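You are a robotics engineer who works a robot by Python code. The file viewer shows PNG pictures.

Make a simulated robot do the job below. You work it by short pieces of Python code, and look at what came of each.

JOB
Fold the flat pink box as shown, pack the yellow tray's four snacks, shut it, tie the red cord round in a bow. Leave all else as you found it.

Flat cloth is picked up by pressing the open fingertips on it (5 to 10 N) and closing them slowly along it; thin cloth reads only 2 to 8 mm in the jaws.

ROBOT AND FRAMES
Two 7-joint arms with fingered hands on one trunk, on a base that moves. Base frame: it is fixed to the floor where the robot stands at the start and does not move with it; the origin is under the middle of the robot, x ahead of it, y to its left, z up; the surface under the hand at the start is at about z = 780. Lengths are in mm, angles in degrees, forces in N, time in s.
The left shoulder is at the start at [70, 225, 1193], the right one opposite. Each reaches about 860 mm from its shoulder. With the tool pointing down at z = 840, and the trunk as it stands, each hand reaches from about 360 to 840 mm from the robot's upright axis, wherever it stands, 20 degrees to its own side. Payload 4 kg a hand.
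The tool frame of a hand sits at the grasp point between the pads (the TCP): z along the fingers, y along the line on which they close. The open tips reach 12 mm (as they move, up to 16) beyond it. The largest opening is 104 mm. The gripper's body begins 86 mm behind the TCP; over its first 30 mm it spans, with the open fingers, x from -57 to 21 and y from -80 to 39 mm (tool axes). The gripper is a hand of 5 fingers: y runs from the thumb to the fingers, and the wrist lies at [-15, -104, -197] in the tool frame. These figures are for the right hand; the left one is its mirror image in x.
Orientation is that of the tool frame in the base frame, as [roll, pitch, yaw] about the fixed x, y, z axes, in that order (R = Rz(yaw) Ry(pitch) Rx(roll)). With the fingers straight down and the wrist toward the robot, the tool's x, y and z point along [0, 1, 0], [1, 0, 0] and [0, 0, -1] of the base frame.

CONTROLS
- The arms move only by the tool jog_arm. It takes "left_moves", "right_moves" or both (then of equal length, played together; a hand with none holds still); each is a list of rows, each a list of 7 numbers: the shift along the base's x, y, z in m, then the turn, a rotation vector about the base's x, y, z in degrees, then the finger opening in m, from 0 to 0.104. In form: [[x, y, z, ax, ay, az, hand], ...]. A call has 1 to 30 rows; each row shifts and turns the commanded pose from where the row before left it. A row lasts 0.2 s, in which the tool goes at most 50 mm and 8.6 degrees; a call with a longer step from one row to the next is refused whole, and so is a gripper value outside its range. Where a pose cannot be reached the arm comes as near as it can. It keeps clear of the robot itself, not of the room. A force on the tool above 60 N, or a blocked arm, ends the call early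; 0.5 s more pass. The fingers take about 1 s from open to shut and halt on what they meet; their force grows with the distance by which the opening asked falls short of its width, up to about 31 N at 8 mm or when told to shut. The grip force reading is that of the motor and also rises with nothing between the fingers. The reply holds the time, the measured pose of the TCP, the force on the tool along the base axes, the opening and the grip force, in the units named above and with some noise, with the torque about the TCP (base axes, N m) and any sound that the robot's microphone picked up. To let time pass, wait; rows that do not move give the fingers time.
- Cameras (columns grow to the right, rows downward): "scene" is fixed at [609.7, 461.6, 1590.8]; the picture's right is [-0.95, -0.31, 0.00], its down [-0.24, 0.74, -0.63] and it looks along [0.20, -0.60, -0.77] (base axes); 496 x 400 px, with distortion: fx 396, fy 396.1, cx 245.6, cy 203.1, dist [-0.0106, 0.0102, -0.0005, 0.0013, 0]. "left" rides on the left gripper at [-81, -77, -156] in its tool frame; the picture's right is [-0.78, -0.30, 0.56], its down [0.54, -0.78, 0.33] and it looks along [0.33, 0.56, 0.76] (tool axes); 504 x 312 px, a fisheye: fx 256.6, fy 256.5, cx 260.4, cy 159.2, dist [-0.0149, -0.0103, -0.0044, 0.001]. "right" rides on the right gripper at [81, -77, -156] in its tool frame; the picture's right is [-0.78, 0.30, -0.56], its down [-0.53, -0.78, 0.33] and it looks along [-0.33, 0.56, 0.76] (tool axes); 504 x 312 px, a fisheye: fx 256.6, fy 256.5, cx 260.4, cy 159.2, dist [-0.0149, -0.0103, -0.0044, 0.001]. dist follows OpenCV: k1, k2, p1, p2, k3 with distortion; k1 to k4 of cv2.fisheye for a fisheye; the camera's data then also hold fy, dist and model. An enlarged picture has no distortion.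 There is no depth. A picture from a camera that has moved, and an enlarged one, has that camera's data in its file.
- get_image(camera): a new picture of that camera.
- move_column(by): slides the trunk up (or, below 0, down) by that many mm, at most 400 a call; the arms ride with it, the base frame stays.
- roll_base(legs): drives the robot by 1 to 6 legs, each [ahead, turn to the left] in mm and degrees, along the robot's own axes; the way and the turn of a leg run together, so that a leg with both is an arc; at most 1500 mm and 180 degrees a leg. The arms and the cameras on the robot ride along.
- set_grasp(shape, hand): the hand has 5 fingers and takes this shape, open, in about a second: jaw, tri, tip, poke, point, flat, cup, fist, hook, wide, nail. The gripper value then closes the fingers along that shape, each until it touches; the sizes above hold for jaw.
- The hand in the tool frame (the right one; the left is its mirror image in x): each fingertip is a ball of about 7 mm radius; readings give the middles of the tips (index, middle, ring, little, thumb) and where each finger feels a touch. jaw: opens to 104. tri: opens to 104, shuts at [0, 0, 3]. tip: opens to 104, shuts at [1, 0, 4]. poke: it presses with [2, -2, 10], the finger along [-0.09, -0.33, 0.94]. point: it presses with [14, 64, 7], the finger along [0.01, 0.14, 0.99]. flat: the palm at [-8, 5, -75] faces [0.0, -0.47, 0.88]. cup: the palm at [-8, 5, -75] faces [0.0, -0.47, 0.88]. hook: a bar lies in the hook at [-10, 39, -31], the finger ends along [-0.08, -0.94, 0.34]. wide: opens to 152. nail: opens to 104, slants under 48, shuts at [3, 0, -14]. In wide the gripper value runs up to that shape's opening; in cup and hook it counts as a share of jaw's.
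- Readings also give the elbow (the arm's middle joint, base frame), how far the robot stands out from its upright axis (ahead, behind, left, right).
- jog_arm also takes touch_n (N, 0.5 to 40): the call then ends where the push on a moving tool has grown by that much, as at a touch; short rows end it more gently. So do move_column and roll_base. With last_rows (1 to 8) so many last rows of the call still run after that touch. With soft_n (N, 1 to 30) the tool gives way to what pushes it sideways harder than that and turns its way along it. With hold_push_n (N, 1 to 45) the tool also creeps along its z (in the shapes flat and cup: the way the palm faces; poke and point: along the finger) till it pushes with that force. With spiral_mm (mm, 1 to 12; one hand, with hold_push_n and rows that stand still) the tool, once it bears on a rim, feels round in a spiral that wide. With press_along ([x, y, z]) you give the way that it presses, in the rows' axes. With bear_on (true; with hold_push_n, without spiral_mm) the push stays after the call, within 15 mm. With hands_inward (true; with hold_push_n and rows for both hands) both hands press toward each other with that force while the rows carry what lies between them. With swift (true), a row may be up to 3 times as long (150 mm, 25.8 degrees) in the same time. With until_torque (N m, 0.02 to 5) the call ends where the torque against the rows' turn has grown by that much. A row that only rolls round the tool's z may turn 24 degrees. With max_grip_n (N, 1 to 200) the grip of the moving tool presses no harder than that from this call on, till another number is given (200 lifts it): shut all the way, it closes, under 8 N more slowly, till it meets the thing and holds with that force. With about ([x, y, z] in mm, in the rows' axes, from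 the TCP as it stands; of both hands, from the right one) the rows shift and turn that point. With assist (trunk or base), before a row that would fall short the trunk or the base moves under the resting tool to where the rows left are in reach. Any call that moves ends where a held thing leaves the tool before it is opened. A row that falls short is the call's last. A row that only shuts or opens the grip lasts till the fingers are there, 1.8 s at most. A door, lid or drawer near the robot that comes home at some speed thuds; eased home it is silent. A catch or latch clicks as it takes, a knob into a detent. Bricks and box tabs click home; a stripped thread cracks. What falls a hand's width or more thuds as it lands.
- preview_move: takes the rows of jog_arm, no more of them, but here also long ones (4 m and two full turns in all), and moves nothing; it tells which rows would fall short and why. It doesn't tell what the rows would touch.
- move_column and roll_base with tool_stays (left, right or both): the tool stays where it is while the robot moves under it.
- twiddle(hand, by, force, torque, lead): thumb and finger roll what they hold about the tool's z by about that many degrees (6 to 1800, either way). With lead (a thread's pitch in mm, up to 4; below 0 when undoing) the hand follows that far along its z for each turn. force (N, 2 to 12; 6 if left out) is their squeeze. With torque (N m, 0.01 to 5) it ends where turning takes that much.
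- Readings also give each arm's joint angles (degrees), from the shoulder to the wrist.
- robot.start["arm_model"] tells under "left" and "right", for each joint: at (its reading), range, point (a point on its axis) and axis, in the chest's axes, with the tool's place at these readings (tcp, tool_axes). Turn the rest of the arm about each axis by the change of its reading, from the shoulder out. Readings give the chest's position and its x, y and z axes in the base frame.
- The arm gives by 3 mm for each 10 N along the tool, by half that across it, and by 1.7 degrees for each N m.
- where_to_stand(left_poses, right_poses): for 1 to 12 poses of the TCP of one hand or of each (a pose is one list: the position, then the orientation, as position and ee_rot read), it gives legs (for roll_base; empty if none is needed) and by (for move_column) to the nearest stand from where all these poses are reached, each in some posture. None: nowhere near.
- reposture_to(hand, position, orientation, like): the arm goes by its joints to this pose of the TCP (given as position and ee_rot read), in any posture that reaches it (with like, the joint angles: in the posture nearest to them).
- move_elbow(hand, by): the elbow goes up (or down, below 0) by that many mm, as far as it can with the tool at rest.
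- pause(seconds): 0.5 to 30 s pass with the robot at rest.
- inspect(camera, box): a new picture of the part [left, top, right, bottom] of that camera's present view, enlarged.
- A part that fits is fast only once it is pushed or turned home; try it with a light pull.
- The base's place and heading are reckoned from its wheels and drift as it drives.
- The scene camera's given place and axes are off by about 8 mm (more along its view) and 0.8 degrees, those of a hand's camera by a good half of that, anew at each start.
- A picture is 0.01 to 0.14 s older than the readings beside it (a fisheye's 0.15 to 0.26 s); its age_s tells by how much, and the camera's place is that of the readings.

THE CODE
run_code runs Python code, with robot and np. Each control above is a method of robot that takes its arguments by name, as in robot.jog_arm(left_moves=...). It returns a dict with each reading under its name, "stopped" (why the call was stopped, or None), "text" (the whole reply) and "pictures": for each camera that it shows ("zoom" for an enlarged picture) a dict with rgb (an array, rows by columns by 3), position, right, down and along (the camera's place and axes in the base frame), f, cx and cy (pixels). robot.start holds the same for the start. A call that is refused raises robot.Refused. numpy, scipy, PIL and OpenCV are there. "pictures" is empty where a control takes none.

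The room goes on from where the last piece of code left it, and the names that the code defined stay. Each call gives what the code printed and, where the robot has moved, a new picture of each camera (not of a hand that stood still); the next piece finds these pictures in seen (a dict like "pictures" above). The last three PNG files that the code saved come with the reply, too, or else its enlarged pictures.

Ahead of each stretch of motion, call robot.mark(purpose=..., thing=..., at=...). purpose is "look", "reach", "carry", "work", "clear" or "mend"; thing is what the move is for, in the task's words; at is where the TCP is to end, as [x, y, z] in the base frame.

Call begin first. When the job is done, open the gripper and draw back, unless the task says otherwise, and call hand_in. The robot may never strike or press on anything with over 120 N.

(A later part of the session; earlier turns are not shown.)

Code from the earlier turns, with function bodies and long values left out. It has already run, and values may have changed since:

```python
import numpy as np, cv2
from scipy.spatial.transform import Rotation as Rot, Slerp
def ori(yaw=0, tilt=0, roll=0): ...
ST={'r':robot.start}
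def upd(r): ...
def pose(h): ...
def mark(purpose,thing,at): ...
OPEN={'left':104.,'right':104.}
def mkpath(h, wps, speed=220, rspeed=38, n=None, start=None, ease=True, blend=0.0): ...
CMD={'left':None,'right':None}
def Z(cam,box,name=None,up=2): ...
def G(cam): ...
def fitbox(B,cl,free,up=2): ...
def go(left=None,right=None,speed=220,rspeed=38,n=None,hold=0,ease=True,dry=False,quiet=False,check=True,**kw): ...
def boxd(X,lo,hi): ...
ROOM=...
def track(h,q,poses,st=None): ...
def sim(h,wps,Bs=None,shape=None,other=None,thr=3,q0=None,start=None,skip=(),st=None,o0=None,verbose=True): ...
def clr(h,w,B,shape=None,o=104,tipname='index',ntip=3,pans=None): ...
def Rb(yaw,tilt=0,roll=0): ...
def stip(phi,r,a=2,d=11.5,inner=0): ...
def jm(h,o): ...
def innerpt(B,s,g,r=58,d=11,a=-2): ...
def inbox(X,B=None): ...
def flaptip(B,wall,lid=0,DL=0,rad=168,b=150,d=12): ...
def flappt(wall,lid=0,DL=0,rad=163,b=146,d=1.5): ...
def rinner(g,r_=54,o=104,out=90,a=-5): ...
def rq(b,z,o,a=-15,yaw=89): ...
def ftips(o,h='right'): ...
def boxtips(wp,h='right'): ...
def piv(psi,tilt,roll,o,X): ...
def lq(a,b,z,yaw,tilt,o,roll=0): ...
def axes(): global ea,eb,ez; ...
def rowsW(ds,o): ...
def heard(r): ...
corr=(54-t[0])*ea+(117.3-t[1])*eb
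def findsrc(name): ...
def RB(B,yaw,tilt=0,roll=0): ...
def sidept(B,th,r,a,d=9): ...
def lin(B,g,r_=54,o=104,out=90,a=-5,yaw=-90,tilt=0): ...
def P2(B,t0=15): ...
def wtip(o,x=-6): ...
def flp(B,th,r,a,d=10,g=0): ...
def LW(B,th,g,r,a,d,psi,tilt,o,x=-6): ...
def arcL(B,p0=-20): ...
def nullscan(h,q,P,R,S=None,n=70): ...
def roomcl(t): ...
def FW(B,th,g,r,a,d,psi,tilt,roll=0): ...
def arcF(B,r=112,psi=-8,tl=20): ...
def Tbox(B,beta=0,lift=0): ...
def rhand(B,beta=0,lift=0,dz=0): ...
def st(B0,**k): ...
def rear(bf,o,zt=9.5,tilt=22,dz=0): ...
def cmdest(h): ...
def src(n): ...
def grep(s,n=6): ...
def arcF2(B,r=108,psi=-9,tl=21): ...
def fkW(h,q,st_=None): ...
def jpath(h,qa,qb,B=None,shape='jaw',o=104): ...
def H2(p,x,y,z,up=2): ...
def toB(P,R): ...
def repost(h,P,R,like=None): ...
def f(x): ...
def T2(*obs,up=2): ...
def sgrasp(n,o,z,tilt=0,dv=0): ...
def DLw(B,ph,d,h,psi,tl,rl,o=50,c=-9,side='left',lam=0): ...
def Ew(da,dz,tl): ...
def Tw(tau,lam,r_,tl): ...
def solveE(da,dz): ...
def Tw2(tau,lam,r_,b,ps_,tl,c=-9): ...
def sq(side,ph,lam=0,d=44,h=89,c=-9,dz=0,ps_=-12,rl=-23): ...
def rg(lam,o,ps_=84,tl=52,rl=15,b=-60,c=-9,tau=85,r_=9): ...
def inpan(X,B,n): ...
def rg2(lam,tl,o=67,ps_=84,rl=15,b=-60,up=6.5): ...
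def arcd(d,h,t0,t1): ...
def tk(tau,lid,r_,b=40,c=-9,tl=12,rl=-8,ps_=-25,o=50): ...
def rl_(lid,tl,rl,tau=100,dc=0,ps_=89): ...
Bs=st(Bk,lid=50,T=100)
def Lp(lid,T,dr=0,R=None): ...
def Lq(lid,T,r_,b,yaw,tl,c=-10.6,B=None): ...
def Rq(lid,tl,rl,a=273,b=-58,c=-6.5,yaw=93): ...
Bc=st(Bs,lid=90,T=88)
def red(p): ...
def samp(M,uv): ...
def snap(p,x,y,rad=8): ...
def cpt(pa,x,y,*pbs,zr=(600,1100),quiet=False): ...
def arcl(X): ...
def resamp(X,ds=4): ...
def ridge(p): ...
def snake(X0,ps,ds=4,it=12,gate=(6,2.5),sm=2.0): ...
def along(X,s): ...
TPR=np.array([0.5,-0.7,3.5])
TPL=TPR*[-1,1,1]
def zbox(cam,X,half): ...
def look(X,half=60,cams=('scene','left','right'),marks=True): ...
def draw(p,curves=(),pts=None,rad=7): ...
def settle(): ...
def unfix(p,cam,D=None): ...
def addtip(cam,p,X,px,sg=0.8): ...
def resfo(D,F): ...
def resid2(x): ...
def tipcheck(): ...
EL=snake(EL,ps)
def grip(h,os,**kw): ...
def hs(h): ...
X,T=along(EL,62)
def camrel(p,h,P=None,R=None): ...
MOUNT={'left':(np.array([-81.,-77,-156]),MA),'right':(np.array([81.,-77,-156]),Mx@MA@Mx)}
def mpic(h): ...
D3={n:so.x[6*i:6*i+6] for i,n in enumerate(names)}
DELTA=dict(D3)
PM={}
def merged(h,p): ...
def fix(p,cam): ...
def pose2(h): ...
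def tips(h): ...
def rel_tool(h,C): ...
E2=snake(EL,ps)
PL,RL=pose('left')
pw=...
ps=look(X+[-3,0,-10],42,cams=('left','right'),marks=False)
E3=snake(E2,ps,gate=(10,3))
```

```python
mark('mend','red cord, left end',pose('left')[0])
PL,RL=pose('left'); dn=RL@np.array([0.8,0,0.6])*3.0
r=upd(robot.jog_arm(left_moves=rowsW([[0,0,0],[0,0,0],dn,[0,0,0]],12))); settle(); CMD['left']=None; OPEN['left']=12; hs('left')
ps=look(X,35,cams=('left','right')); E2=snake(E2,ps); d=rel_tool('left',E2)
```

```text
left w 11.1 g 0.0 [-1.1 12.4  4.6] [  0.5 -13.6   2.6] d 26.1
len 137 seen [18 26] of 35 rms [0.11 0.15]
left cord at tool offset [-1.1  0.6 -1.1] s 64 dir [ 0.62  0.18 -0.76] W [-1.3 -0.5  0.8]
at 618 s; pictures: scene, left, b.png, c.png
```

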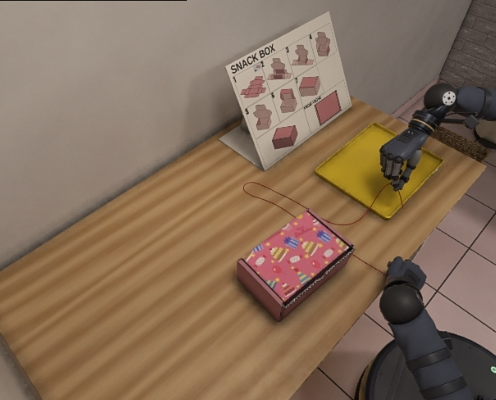

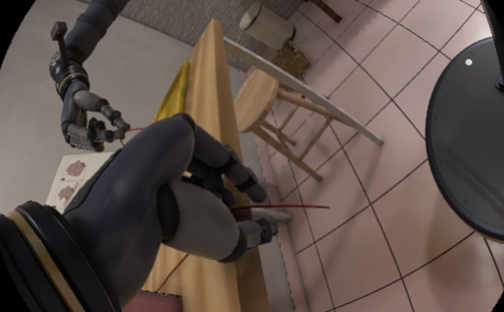

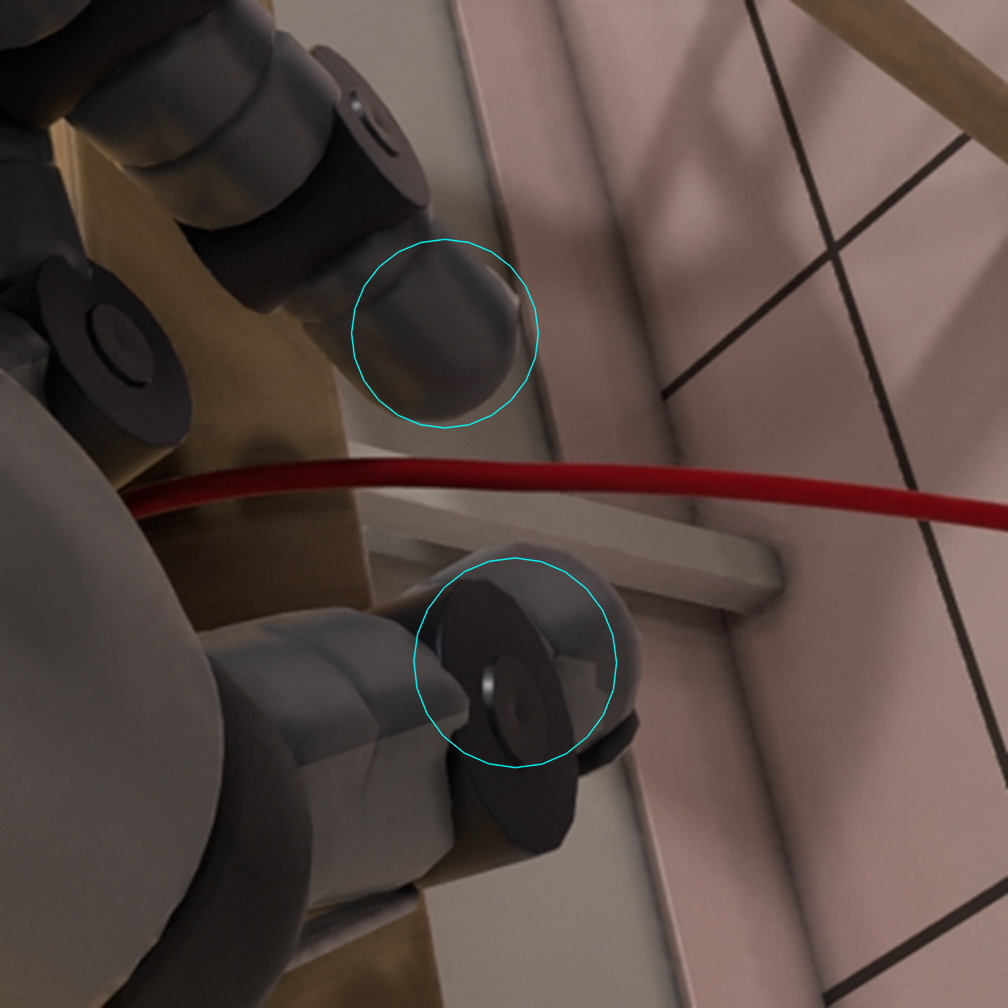

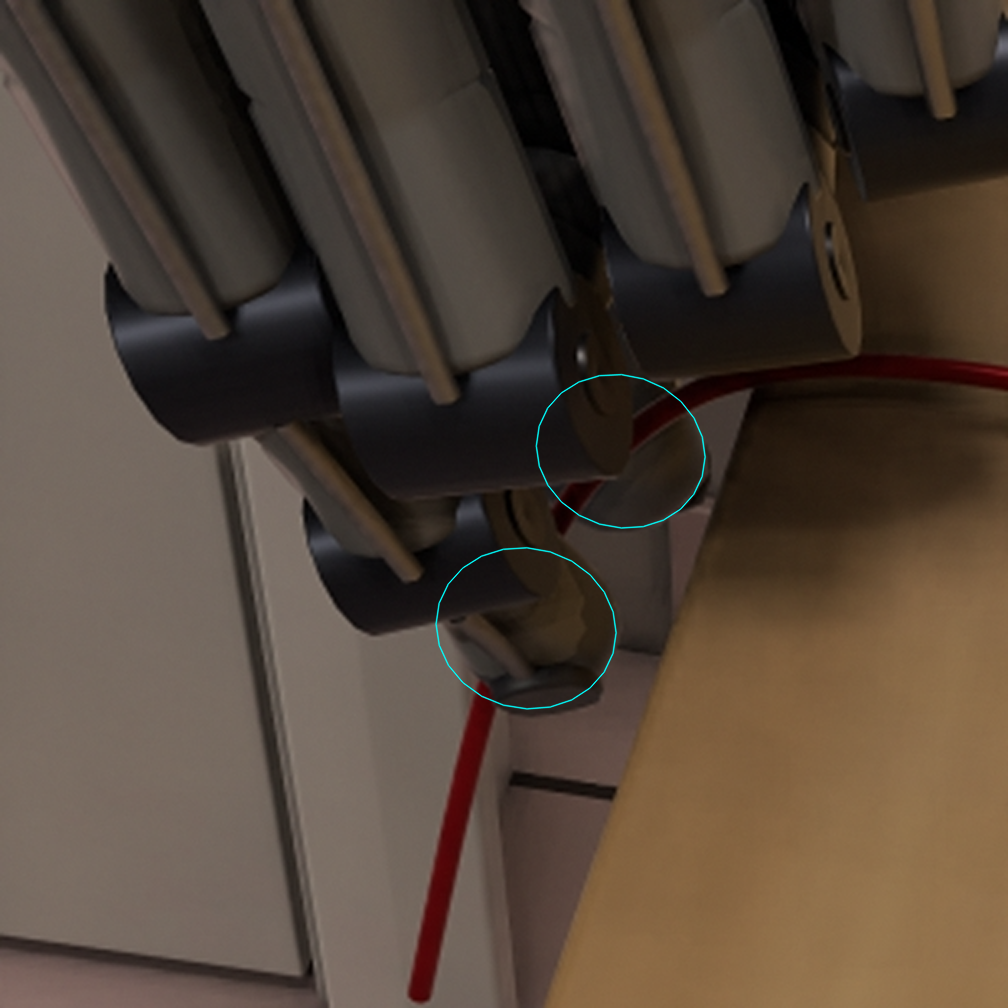

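```python
mark('reach','red cord, left end',pose('left')[0])
grip('left',[7,3,0,0],max_grip_n=4)
ps=look(X+[-3,0,-10],42,cams=('left','right'),marks=False)
for p in ps: draw(p,[E2])
E3=snake(E2,ps,gate=(10,3)); rel_tool('left',E3)
```

```text
>>  Lmean [0.07 0.1  0.01] | Rmean [0.08 0.04 0.07]
left w 0.0 g 4.3 [-2.3  3.5  4.4] [ 0.  -5.   2.8] d 8.9 
len 139 seen [19 26] of 35 rms [0.1  0.15]
left cord at tool offset [0.1 2.  0.1] s 63 dir [ 0.56  0.17 -0.81] W [ 0.1 -1.9  0.2]
at 621 s; pictures: scene, left, b.png, c.png
```

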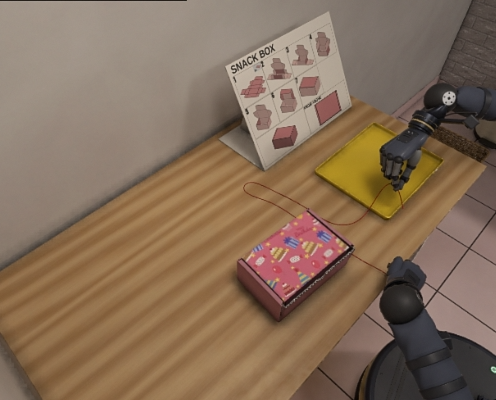

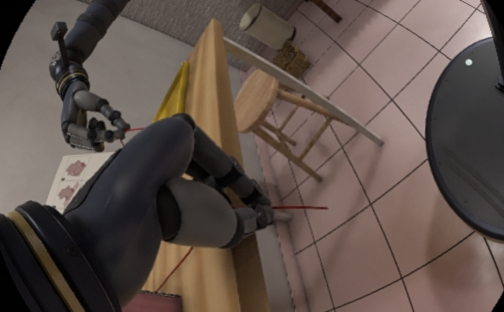

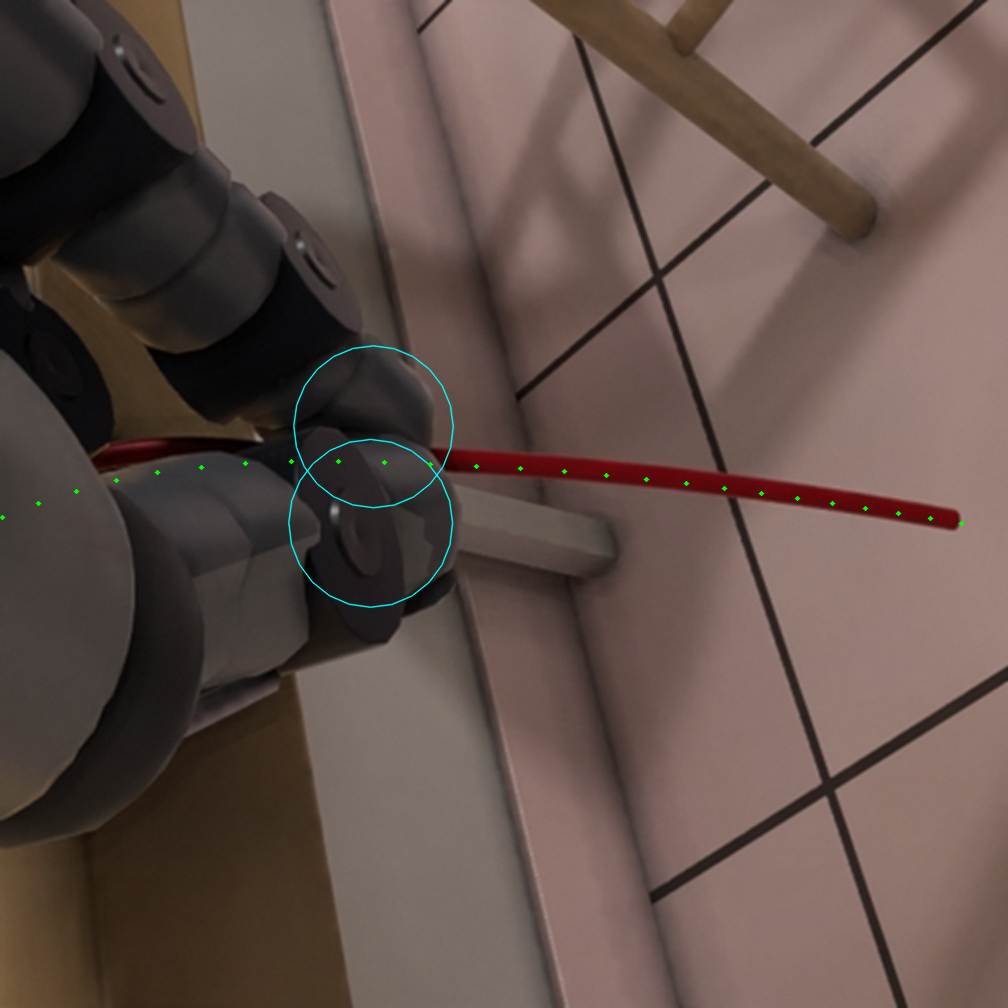

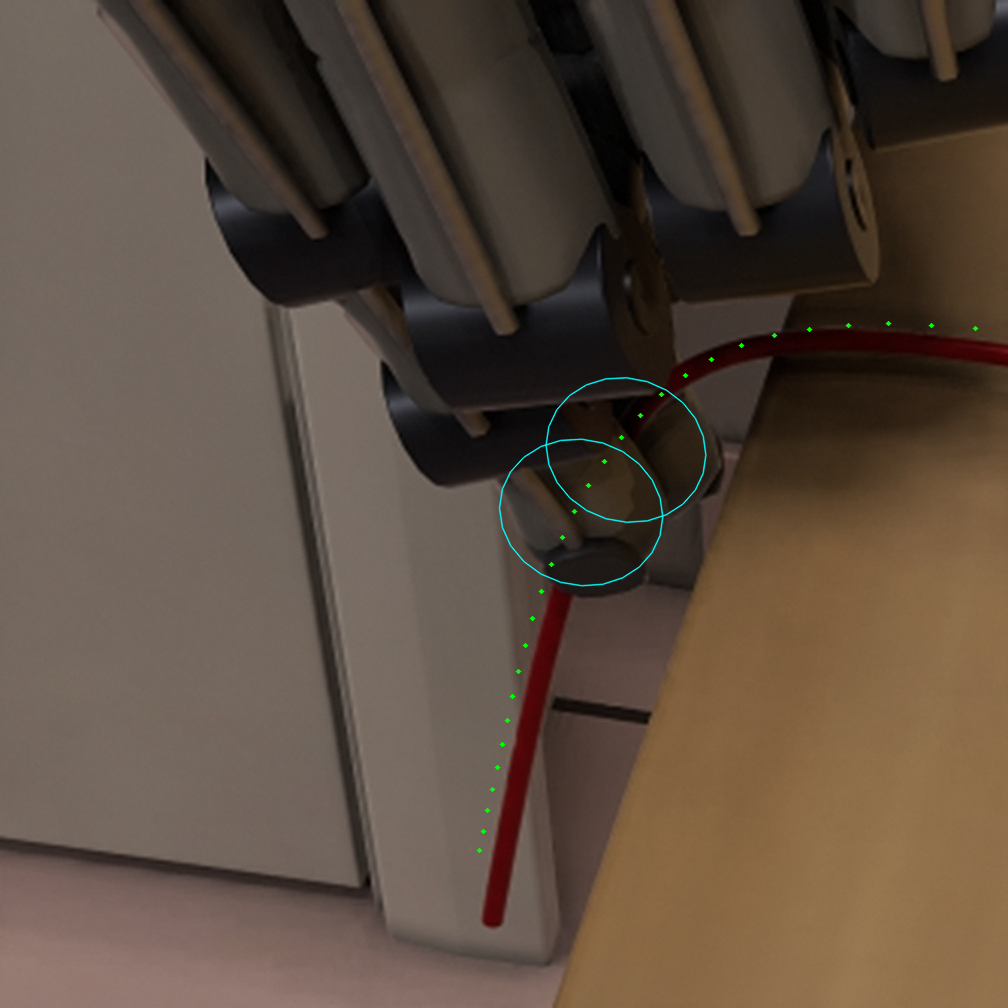

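```python
PL,RL=pose('left')
mark('carry','red cord, left end',[400,480,760])
r=go(left=[(PL+[-8,14,34],RL,0)],speed=60); settle(); hs('left')
ps=look(pose('left')[0]+[-3,0,-10],42,cams=('left','right'))
```

```text
L [411.5 150.1 793.9] ytr [-88.1  10.   16.2] F [ 0.1  0.6 -0.4] w 0.0 g 4.5 el [101 413 893] q [  4  26 -32 120  60 -73 -69]
left w 0.0 g 3.6 [-2.3  3.5  4.4] [ 0.  -5.   2.8] d 8.9
at 623 s; pictures: scene, left, b.png, c.png
```

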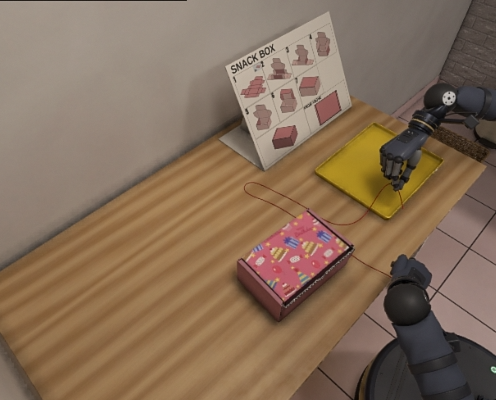

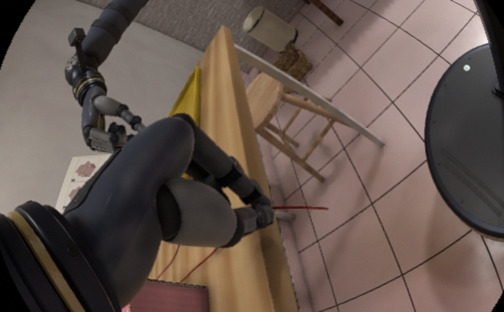

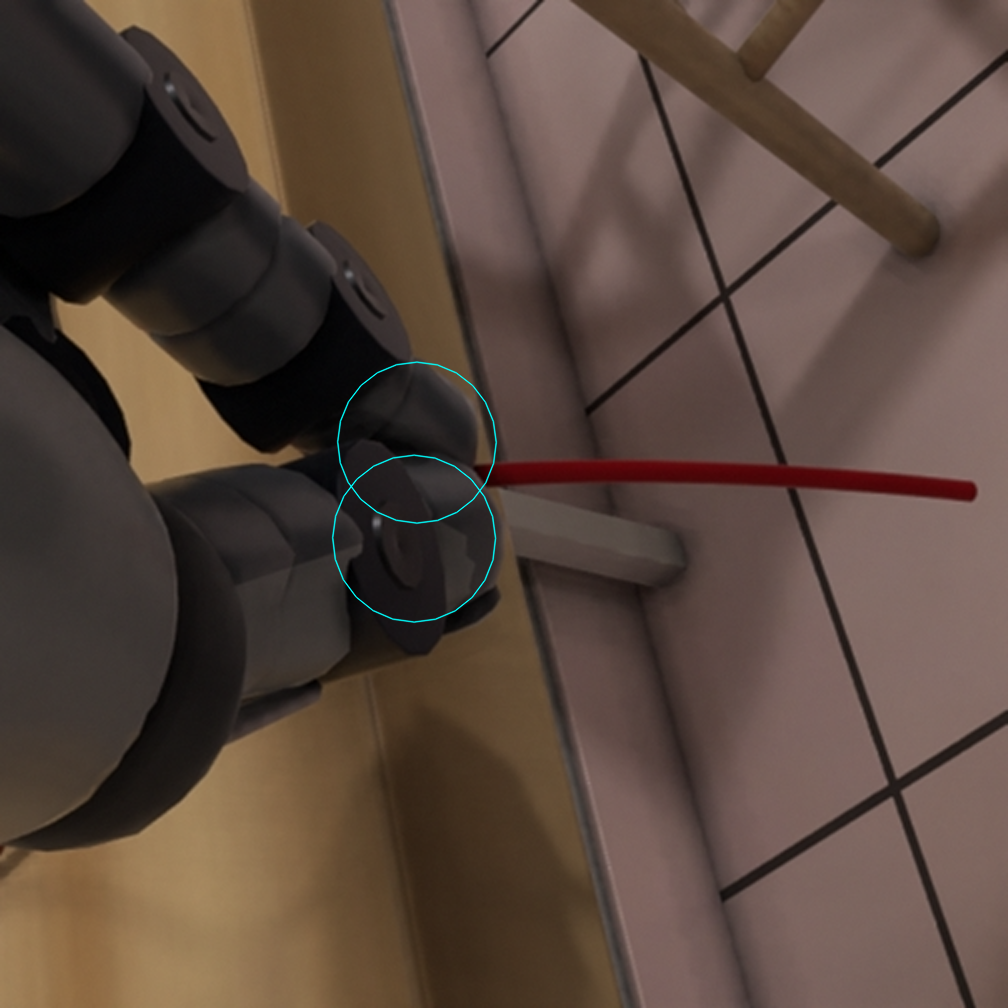

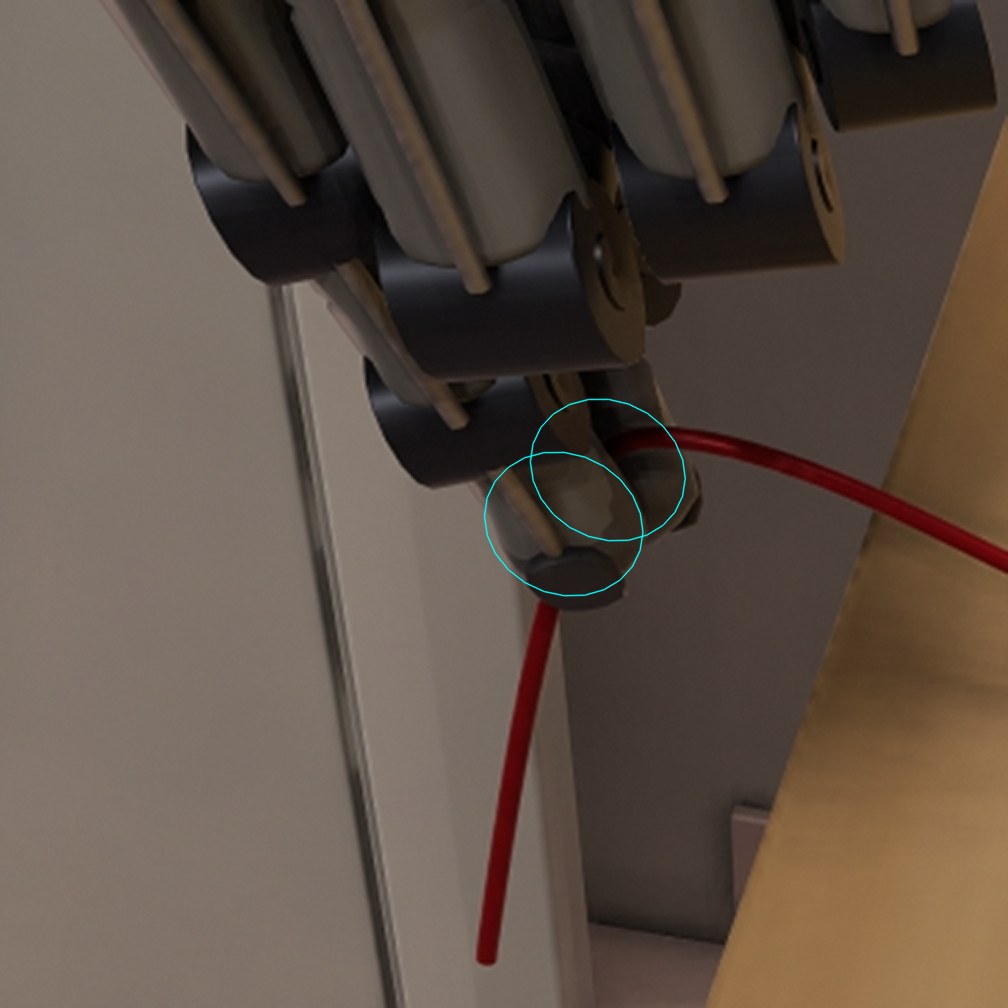

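```python
cands={'a':[(np.array([425,300,812.]),ori(-65,8,4),0),(np.array([440,450,808.]),ori(-35,6,-10),0),(np.array([450,560,805.]),ori(-15,10,-22),0),(np.array([414,520,772.]),ori(-25,10,-15),0)],
'b':[(np.array([405,280,800.]),ori(-75,8,8),0),(np.array([350,400,750.]),ori(-65,4,0),0),(np.array([305,480,680.]),ori(-55,0,-10),0)],
'c':[(np.array([425,300,812.]),ori(-70,0,4),0),(np.array([440,450,808.]),ori(-60,-15,-10),0),(np.array([450,570,805.]),ori(-55,-28,-15),0),(np.array([412,520,772.]),ori(-60,-22,-5),0)]}
for k,v in cands.items(): print(k); sim('left',v,Bc)
```

```text
a
  0 [425 300 812] q [  1  37 -13 117  72 -75 -55] el [ 72 467 927]  
  1 [440 450 808] q [  1  42   2 100  79 -75 -43] el [ 64 492 949]  
  2 [450 560 805] q [  5  43  11  79  88 -74 -42] el [ 79 501 955]  fore-handle 19, fore-door -3
  3 [414 520 772] q [ -5  41  12  87  87 -72 -52] el [ 43 483 945]  fore-door 1, fore-handle 20, index-table -4, thumb-table 1
b
  0 [405 280 800] q [ -1  38 -16 119  73 -74 -65] el [ 62 469 930]  
  1 [350 400 750] q [-13  47  -3 108  84 -72 -73] el [  5 496 969]  
  2 [305 480 680] q [-13  47  -2  87  87 -74 -79] el [  7 497 970]  wrist-door 27, fore-door 28
c
  0 [425 300 812] q [  7  37 -18 118  66 -82 -52] el [ 99 471 929]  
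  1 [440 450 808] q [ 23  42 -19  93  71 -98 -53] el [154 511 970]  upper-handle 34
  2 [450 570 805] q [  39   42  -27   66   63 -104  -65] el [ 211  524 1010]  upper-handle 29
  3 [412 520 772] q [ 18  48 -20  90  66 -91 -61] el [121 529 986]  upper-handle 10, index-table -3, fore-handle 17, thumb-table 3, middle-table -2, ring-table 2
at 623 s; pictures: none, as the robot has not moved
```

```python
def roomcl2(h,wps):
    q=np.array(ST['r'][h+'_joint angles'],float); cur=pose(h); m=999
    for w in wps:
        _,pa=mkpath(h,[w],start=cur,speed=200,rspeed=60,ease=False); tr=track(h,q,[x[:2] for x in pa],None)
        for (q,e,el,wr,sh) in tr:
            X=np.r_[np.linspace(sh,el,8),np.linspace(el,wr,9)[1:]]; r_=np.r_[[58]*8,np.linspace(52,45,8)]
            m=min(m,*[(boxd(X,*ROOM[k])-r_).min() for k in('door','handle')],999 if e<1 else -e)
        cur=pa[-1][:2]
    return m,q,el
res=[]
for yw in(-30,-45,-60):
  for tl in(-30,-15):
    for rl in(-35,-15,5):
        m,q,el=roomcl2('left',[(np.array([425,300,812.]),ori((yw*.4-88*.6),tl*.3,rl*.3+8),0),(np.array([455,555,805.]),ori(yw,tl,rl),0)]); res.append((round(m),yw,tl,rl,np.round(q).astype(int).tolist(),np.round(el).astype(int).tolist()))
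for x in sorted(res,reverse=True)[:8]: print(x)
```

```text
(64, -60, -30, -35, [58, 30, -45, 30, 65, -113, -79], [308, 487, 1050])
(62, -45, -30, -35, [56, 30, -34, 28, 62, -112, -70], [301, 491, 1046])
(59, -30, -30, -35, [52, 33, -26, 32, 64, -109, -57], [278, 502, 1035])
(54, -60, -15, -35, [58, 31, -34, 23, 68, -112, -83], [303, 493, 1053])
(48, -45, -15, -35, [51, 35, -26, 32, 72, -109, -68], [270, 508, 1035])
(43, -30, -15, -35, [43, 39, -16, 43, 75, -105, -53], [231, 517, 1013])
(43, -30, -30, -15, [35, 40, -18, 68, 59, -103, -43], [205, 514, 993])
(41, -45, -30, -15, [38, 40, -24, 67, 60, -104, -55], [213, 516, 1000])
at 623 s; pictures: none, as the robot has not moved
```

```python
pw=[(np.array([425,280,810.]),ori(-72,-5,4),0),(np.array([445,420,806.]),ori(-56,-18,-8),0),(np.array([458,535,805.]),ori(-45,-30,-18),0)]
print(roomcl2('left',pw)); sim('left',pw,Bc)
mark('carry','red cord, left end',pw[-1][0])
r=go(left=pw,speed=130); settle(); hs('left'); hs('right')
p1=Z('scene',[205,135,425,400],'a.png')
ps=look(pose('left')[0],60,cams=('left',))
```

```text
(np.float64(49.48490787425662), array([  38.85679027,   38.09687827,  -24.98390327,   66.6931168 ,
         61.00340576, -106.16622036,  -52.83213407]), array([222.33661439, 509.74468759, 997.64277108]))
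  0 [425 280 810] q [ 10  34 -24 119  59 -87 -48] el [119 459 921]  
  1 [445 420 806] q [ 22  38 -20  99  64 -98 -45] el [158 495 956]  
  2 [458 535 805] q [  39   38  -25   67   61 -106  -53] el [222 510 998]  
L [457.7 534.3 804.6] ytr [-45.2 -30.1 -17.9] F [0.4 0.4 0. ] w 0.0 g 4.0 el [ 222  516 1002] q [  39   39  -27   67   63 -105  -52]
left w 0.0 g 3.9 [-2.3  3.5  4.4] [ 0.  -5.   2.8] d 8.9
right w 5.8 g 4.2 [1.9 6.2 2.6] [ 0.1 -7.4  2.7] d 13.7
at 627 s; pictures: scene, left, a.png, b.png
```

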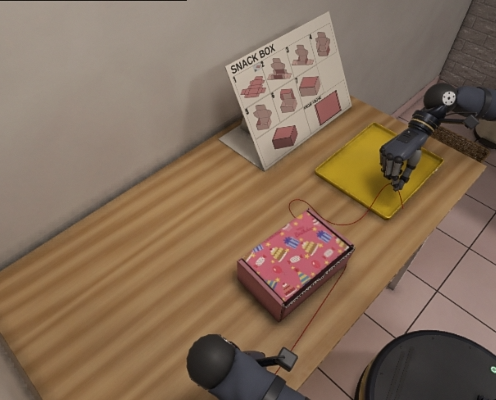

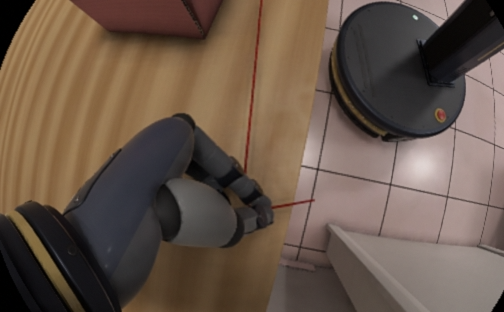

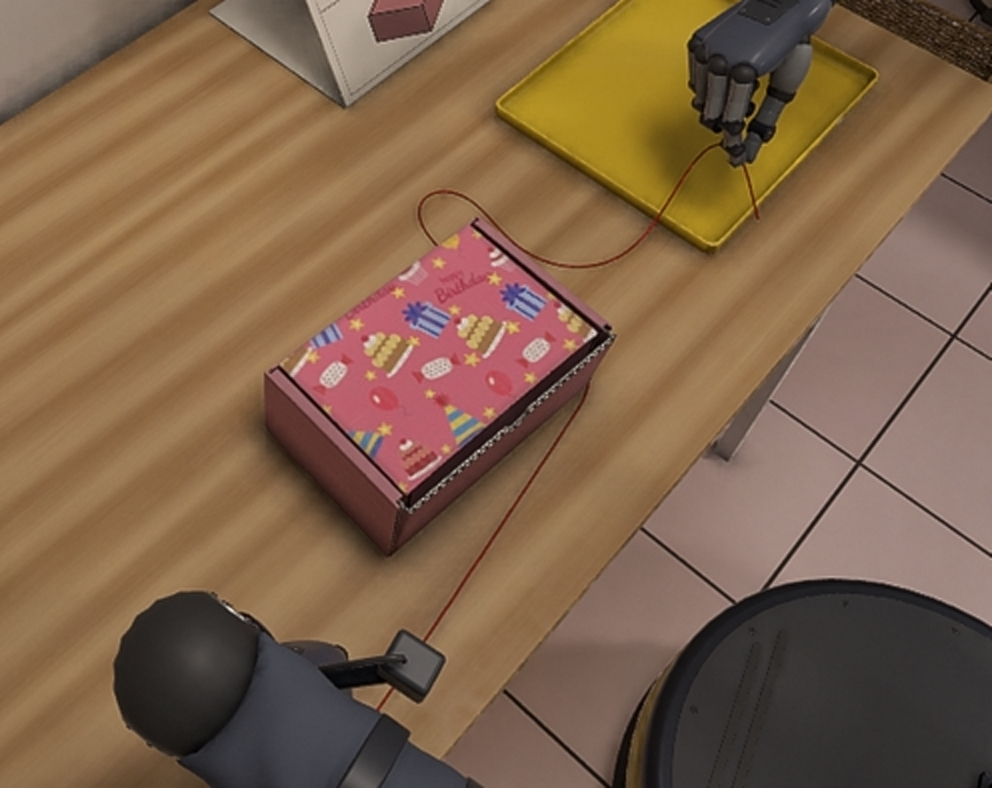

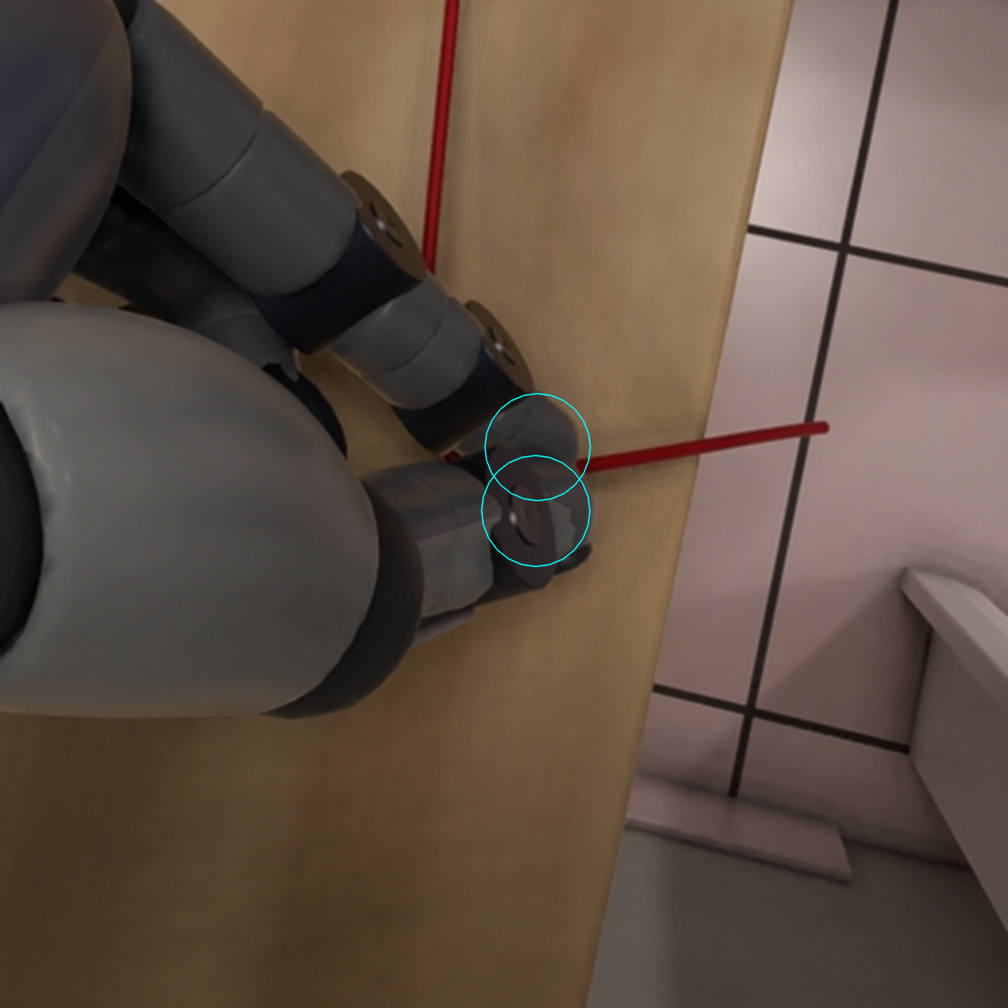

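```python
p3=Z('right',[200,80,380,240],'c.png'); p1=Z('scene',[275,165,415,290],'a.png'); p2=Z('left',[150,0,330,200],'b.png')
```

```text
at 627 s; pictures: c.png, a.png, b.png
```

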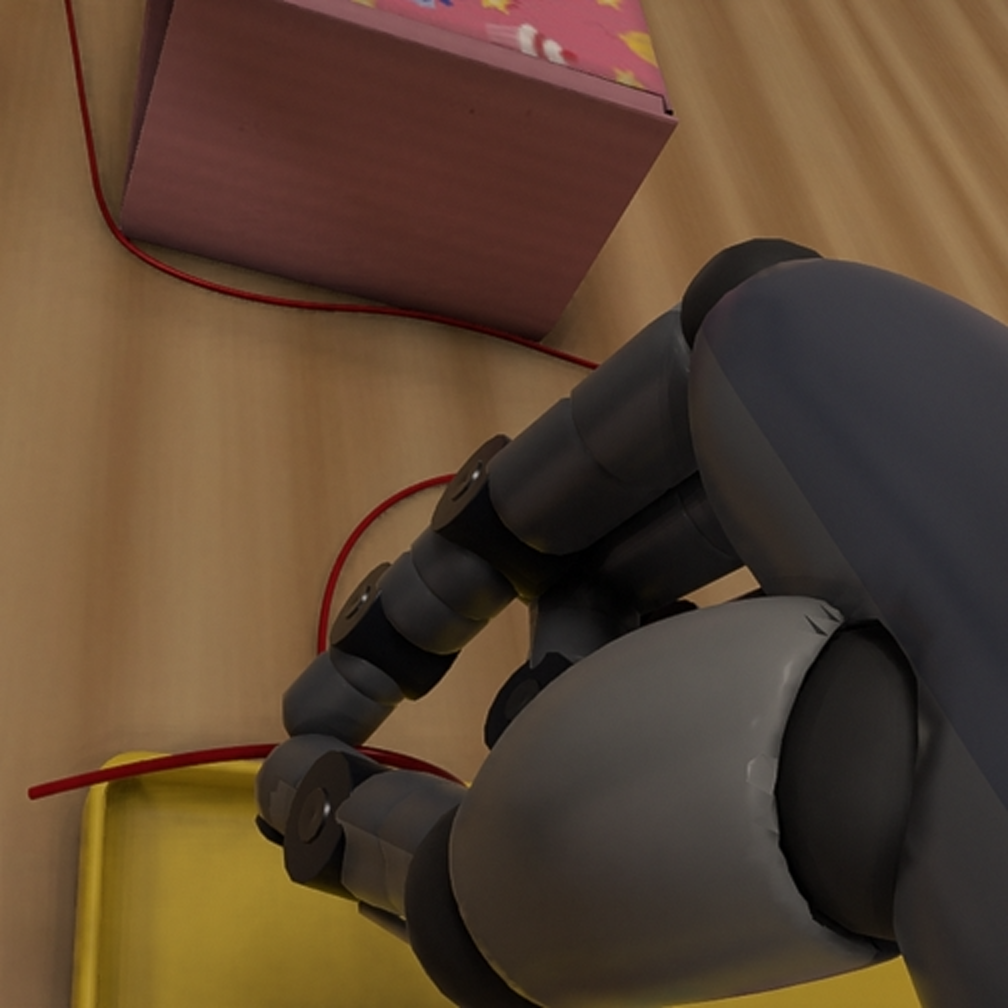

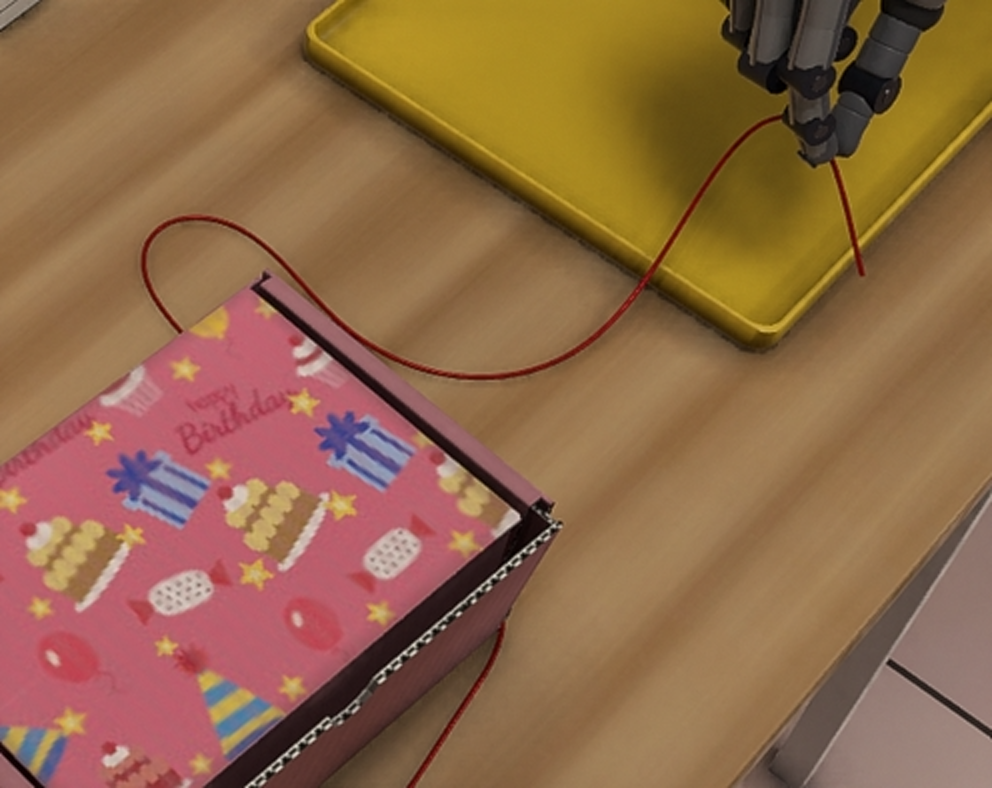

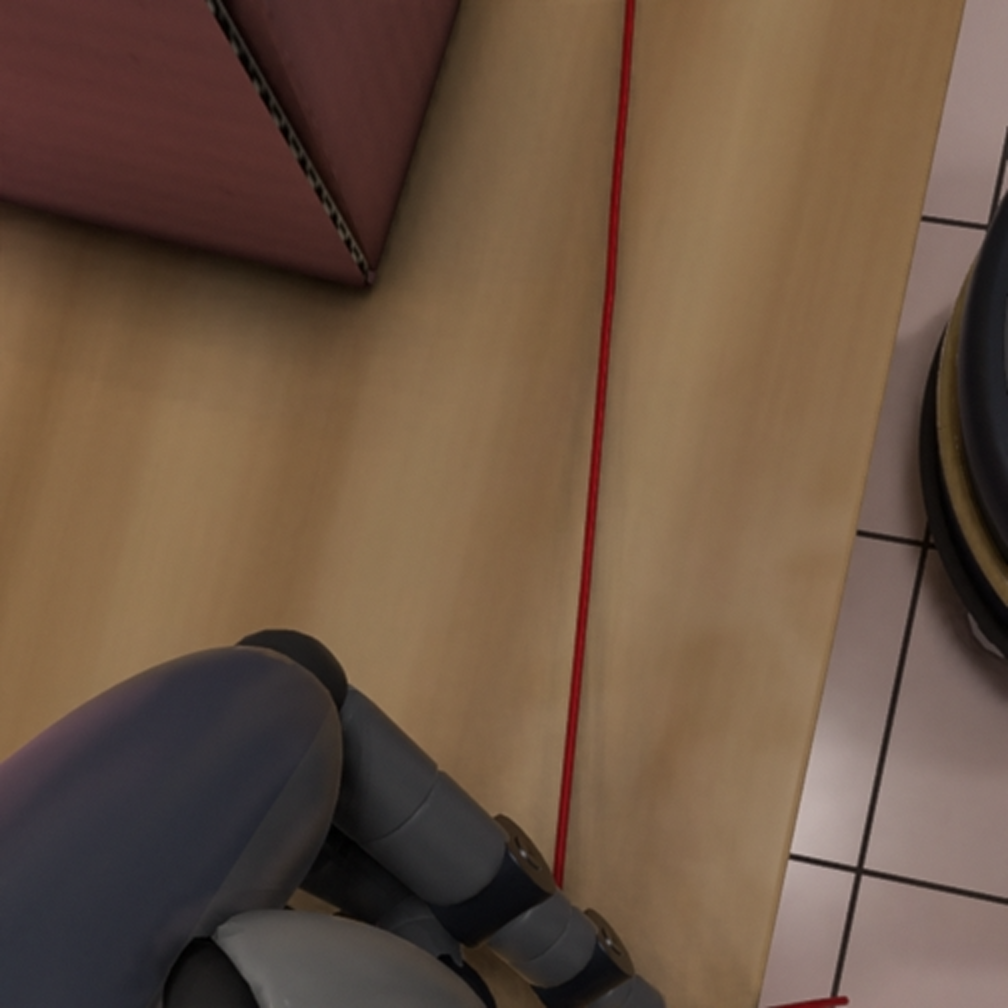

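```python
z0=781.3
A=[H2(p3,x,y,z0) for x,y in[(70,10),(95,180),(122,238),(200,282),(310,305),(420,316),(540,346),(597,367)]]
Bq=[H2(p1,x,y,z0) for x,y in[(180,330),(150,288),(144,255),(165,224),(200,217),(250,236),(320,305),(390,355),(480,377)]]
print(np.round(np.array(A)[:,:2]).tolist(),np.round(np.array(Bq)[:,:2]).tolist())
for xy in [(560,358),(610,322),(650,272),(710,178),(750,130),(862,273)]: cpt(p1,*xy,p3)
PLp=tips('left')[[0,4]].mean(0); PRp=tips('right')[[0,4]].mean(0); print(PLp,PRp)
print('F to corner',63+np.linalg.norm(PLp+[8,-5,6]-A[2])+12)
Bc=st(Bs,lid=90,T=88); fitbox(Bc,[(p3,(122,232),'base',(-67.5,-108)),(p3,(543,339),'base',(67.5,-108)),(p2,(369,285),'base',(-67.5,108)),(p1,(560,524),'F',(-150.5,-105.3))],['x','y','yaw'])
```

```text
[[509.0, 291.0], [522.0, 201.0], [532.0, 177.0], [555.0, 164.0], [588.0, 164.0], [624.0, 170.0], [665.0, 168.0], [684.0, 164.0]] [[705.0, 159.0], [728.0, 152.0], [741.0, 140.0], [746.0, 121.0], [738.0, 108.0], [717.0, 101.0], [673.0, 108.0], [637.0, 108.0], [605.0, 90.0]]
(560, 358) [(572.7, 100.5, 835.2), (588.1, 59.1, 781.1)]
(610, 322) [(566.1, 83.8, 849.0), (581.1, 40.8, 795.3)]
(650, 272) [(564.9, 66.7, 864.0), (575.2, 36.1, 827.7)]
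(710, 178) [(567.5, 35.5, 891.6), (573.6, 16.8, 871.3), (584.5, -16.8, 834.7)]
(750, 130) [(565.8, 18.2, 905.8)]
(862, 273) [(500.9, 56.4, 918.1), (519.6, -25.1, 829.8)]
[453.99644312 534.23046003 802.97630695] [552.33252164 -35.42581849 867.93557234]
F to corner 435.55539415039823
{'x': 606.3, 'y': 282.1, 'yaw': -4.4} res [1.7 0.4 1.3 0.8]
at 627 s; pictures: none, as the robot has not moved
```

```python
pw=[(np.array([472,490,818.]),ori(-58,-18,-4),0),(np.array([440,445,803.]),ori(-72,-8,8),0),(np.array([412,432,768.]),ori(-78,0,14),0)]
rw=[(np.array([650,-100,865.]),ori(68,8,10),0),(np.array([720,-150,858.]),ori(60,8,5),0),(np.array([755,-180,852.]),ori(55,8,0),0)]
print(roomcl2('left',pw)[0]); sim('left',pw,Bc); sim('right',rw,Bc)
go(left=pw,right=rw,dry=True);
```

```text
21.83015995926482
  0 [472 490 818] q [ 28  43 -21  88  66 -95 -56] el [172 518 984]  upper-handle 29
  1 [440 445 803] q [ 10  47 -13 104  73 -82 -70] el [ 95 518 972]  upper-handle 22, fore-handle 29
  2 [412 432 768] q [ -2  47  -7 103  82 -74 -88] el [ 48 506 966]  upper-handle 27, fore-handle 32, index-table -2, thumb-table 0
  0 [ 650 -100  865] q [ 21  55 -22  97  92 -64 -36] el [ 376 -395 1017]  
  1 [ 720 -150  858] q [ 25  54 -21  85  89 -62 -41] el [ 391 -387 1019]  
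  2 [ 755 -180  852] q [ 27  54 -21  80  85 -58 -42] el [ 395 -385 1021]  
9 rows: every row is in reach
at 627 s; pictures: scene
```

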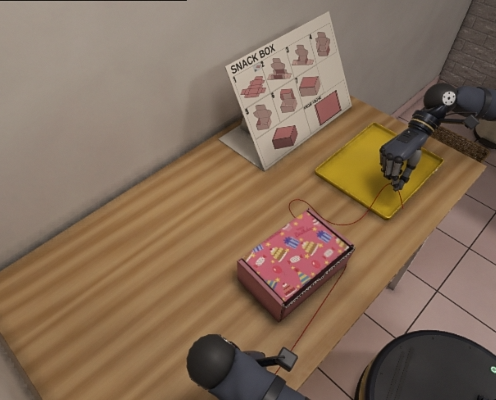

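```python
pw=[(np.array([474,470,820.]),ori(-55,-24,-10),0),(np.array([440,400,805.]),ori(-70,-12,4),0),(np.array([408,380,770.]),ori(-78,-2,14),0)]
print(roomcl2('left',pw)[0]); sim('left',pw,Bc)
mark('carry','red cord, both ends',pw[-1][0])
r=go(left=pw,right=rw,speed=110); settle(); hs('left'); hs('right')
p1=Z('scene',[225,115,425,385],'a.png')
ps=look(pose('left')[0],80,cams=('left',)); p3=Z('right',[120,20,380,260],'c.png')
```

```text
37.51113199537728
  0 [474 470 820] q [  34   39  -26   85   63 -102  -49] el [203 507 984]  
  1 [440 400 805] q [ 14  44 -20 109  66 -87 -57] el [118 507 962]  
  2 [408 380 770] q [ -3  46 -12 112  74 -71 -78] el [ 46 501 961]  index-table 0
L [408.7 380.5 771.8] ytr [-77.8  -2.1  14.1] F [-0.1  0.6  0.5] w 0.0 g 4.3 el [ 48 503 967] q [ -3  47 -13 112  74 -70 -77]
R [ 753.1 -180.9  849.9] ytr [54.9  8.1  0.2] F [-0.7  1.1 -0.7] w 5.8 g 3.9 el [ 392 -385 1021] q [ 26  54 -20  81  85 -58 -42]
left w 0.0 g 3.9 [-2.3  3.5  4.4] [ 0.  -5.   2.8] d 8.9
right w 5.8 g 4.2 [1.9 6.2 2.6] [ 0.1 -7.4  2.7] d 13.7
at 630 s; pictures: scene, right, left, a.png, b.png, c.png
```

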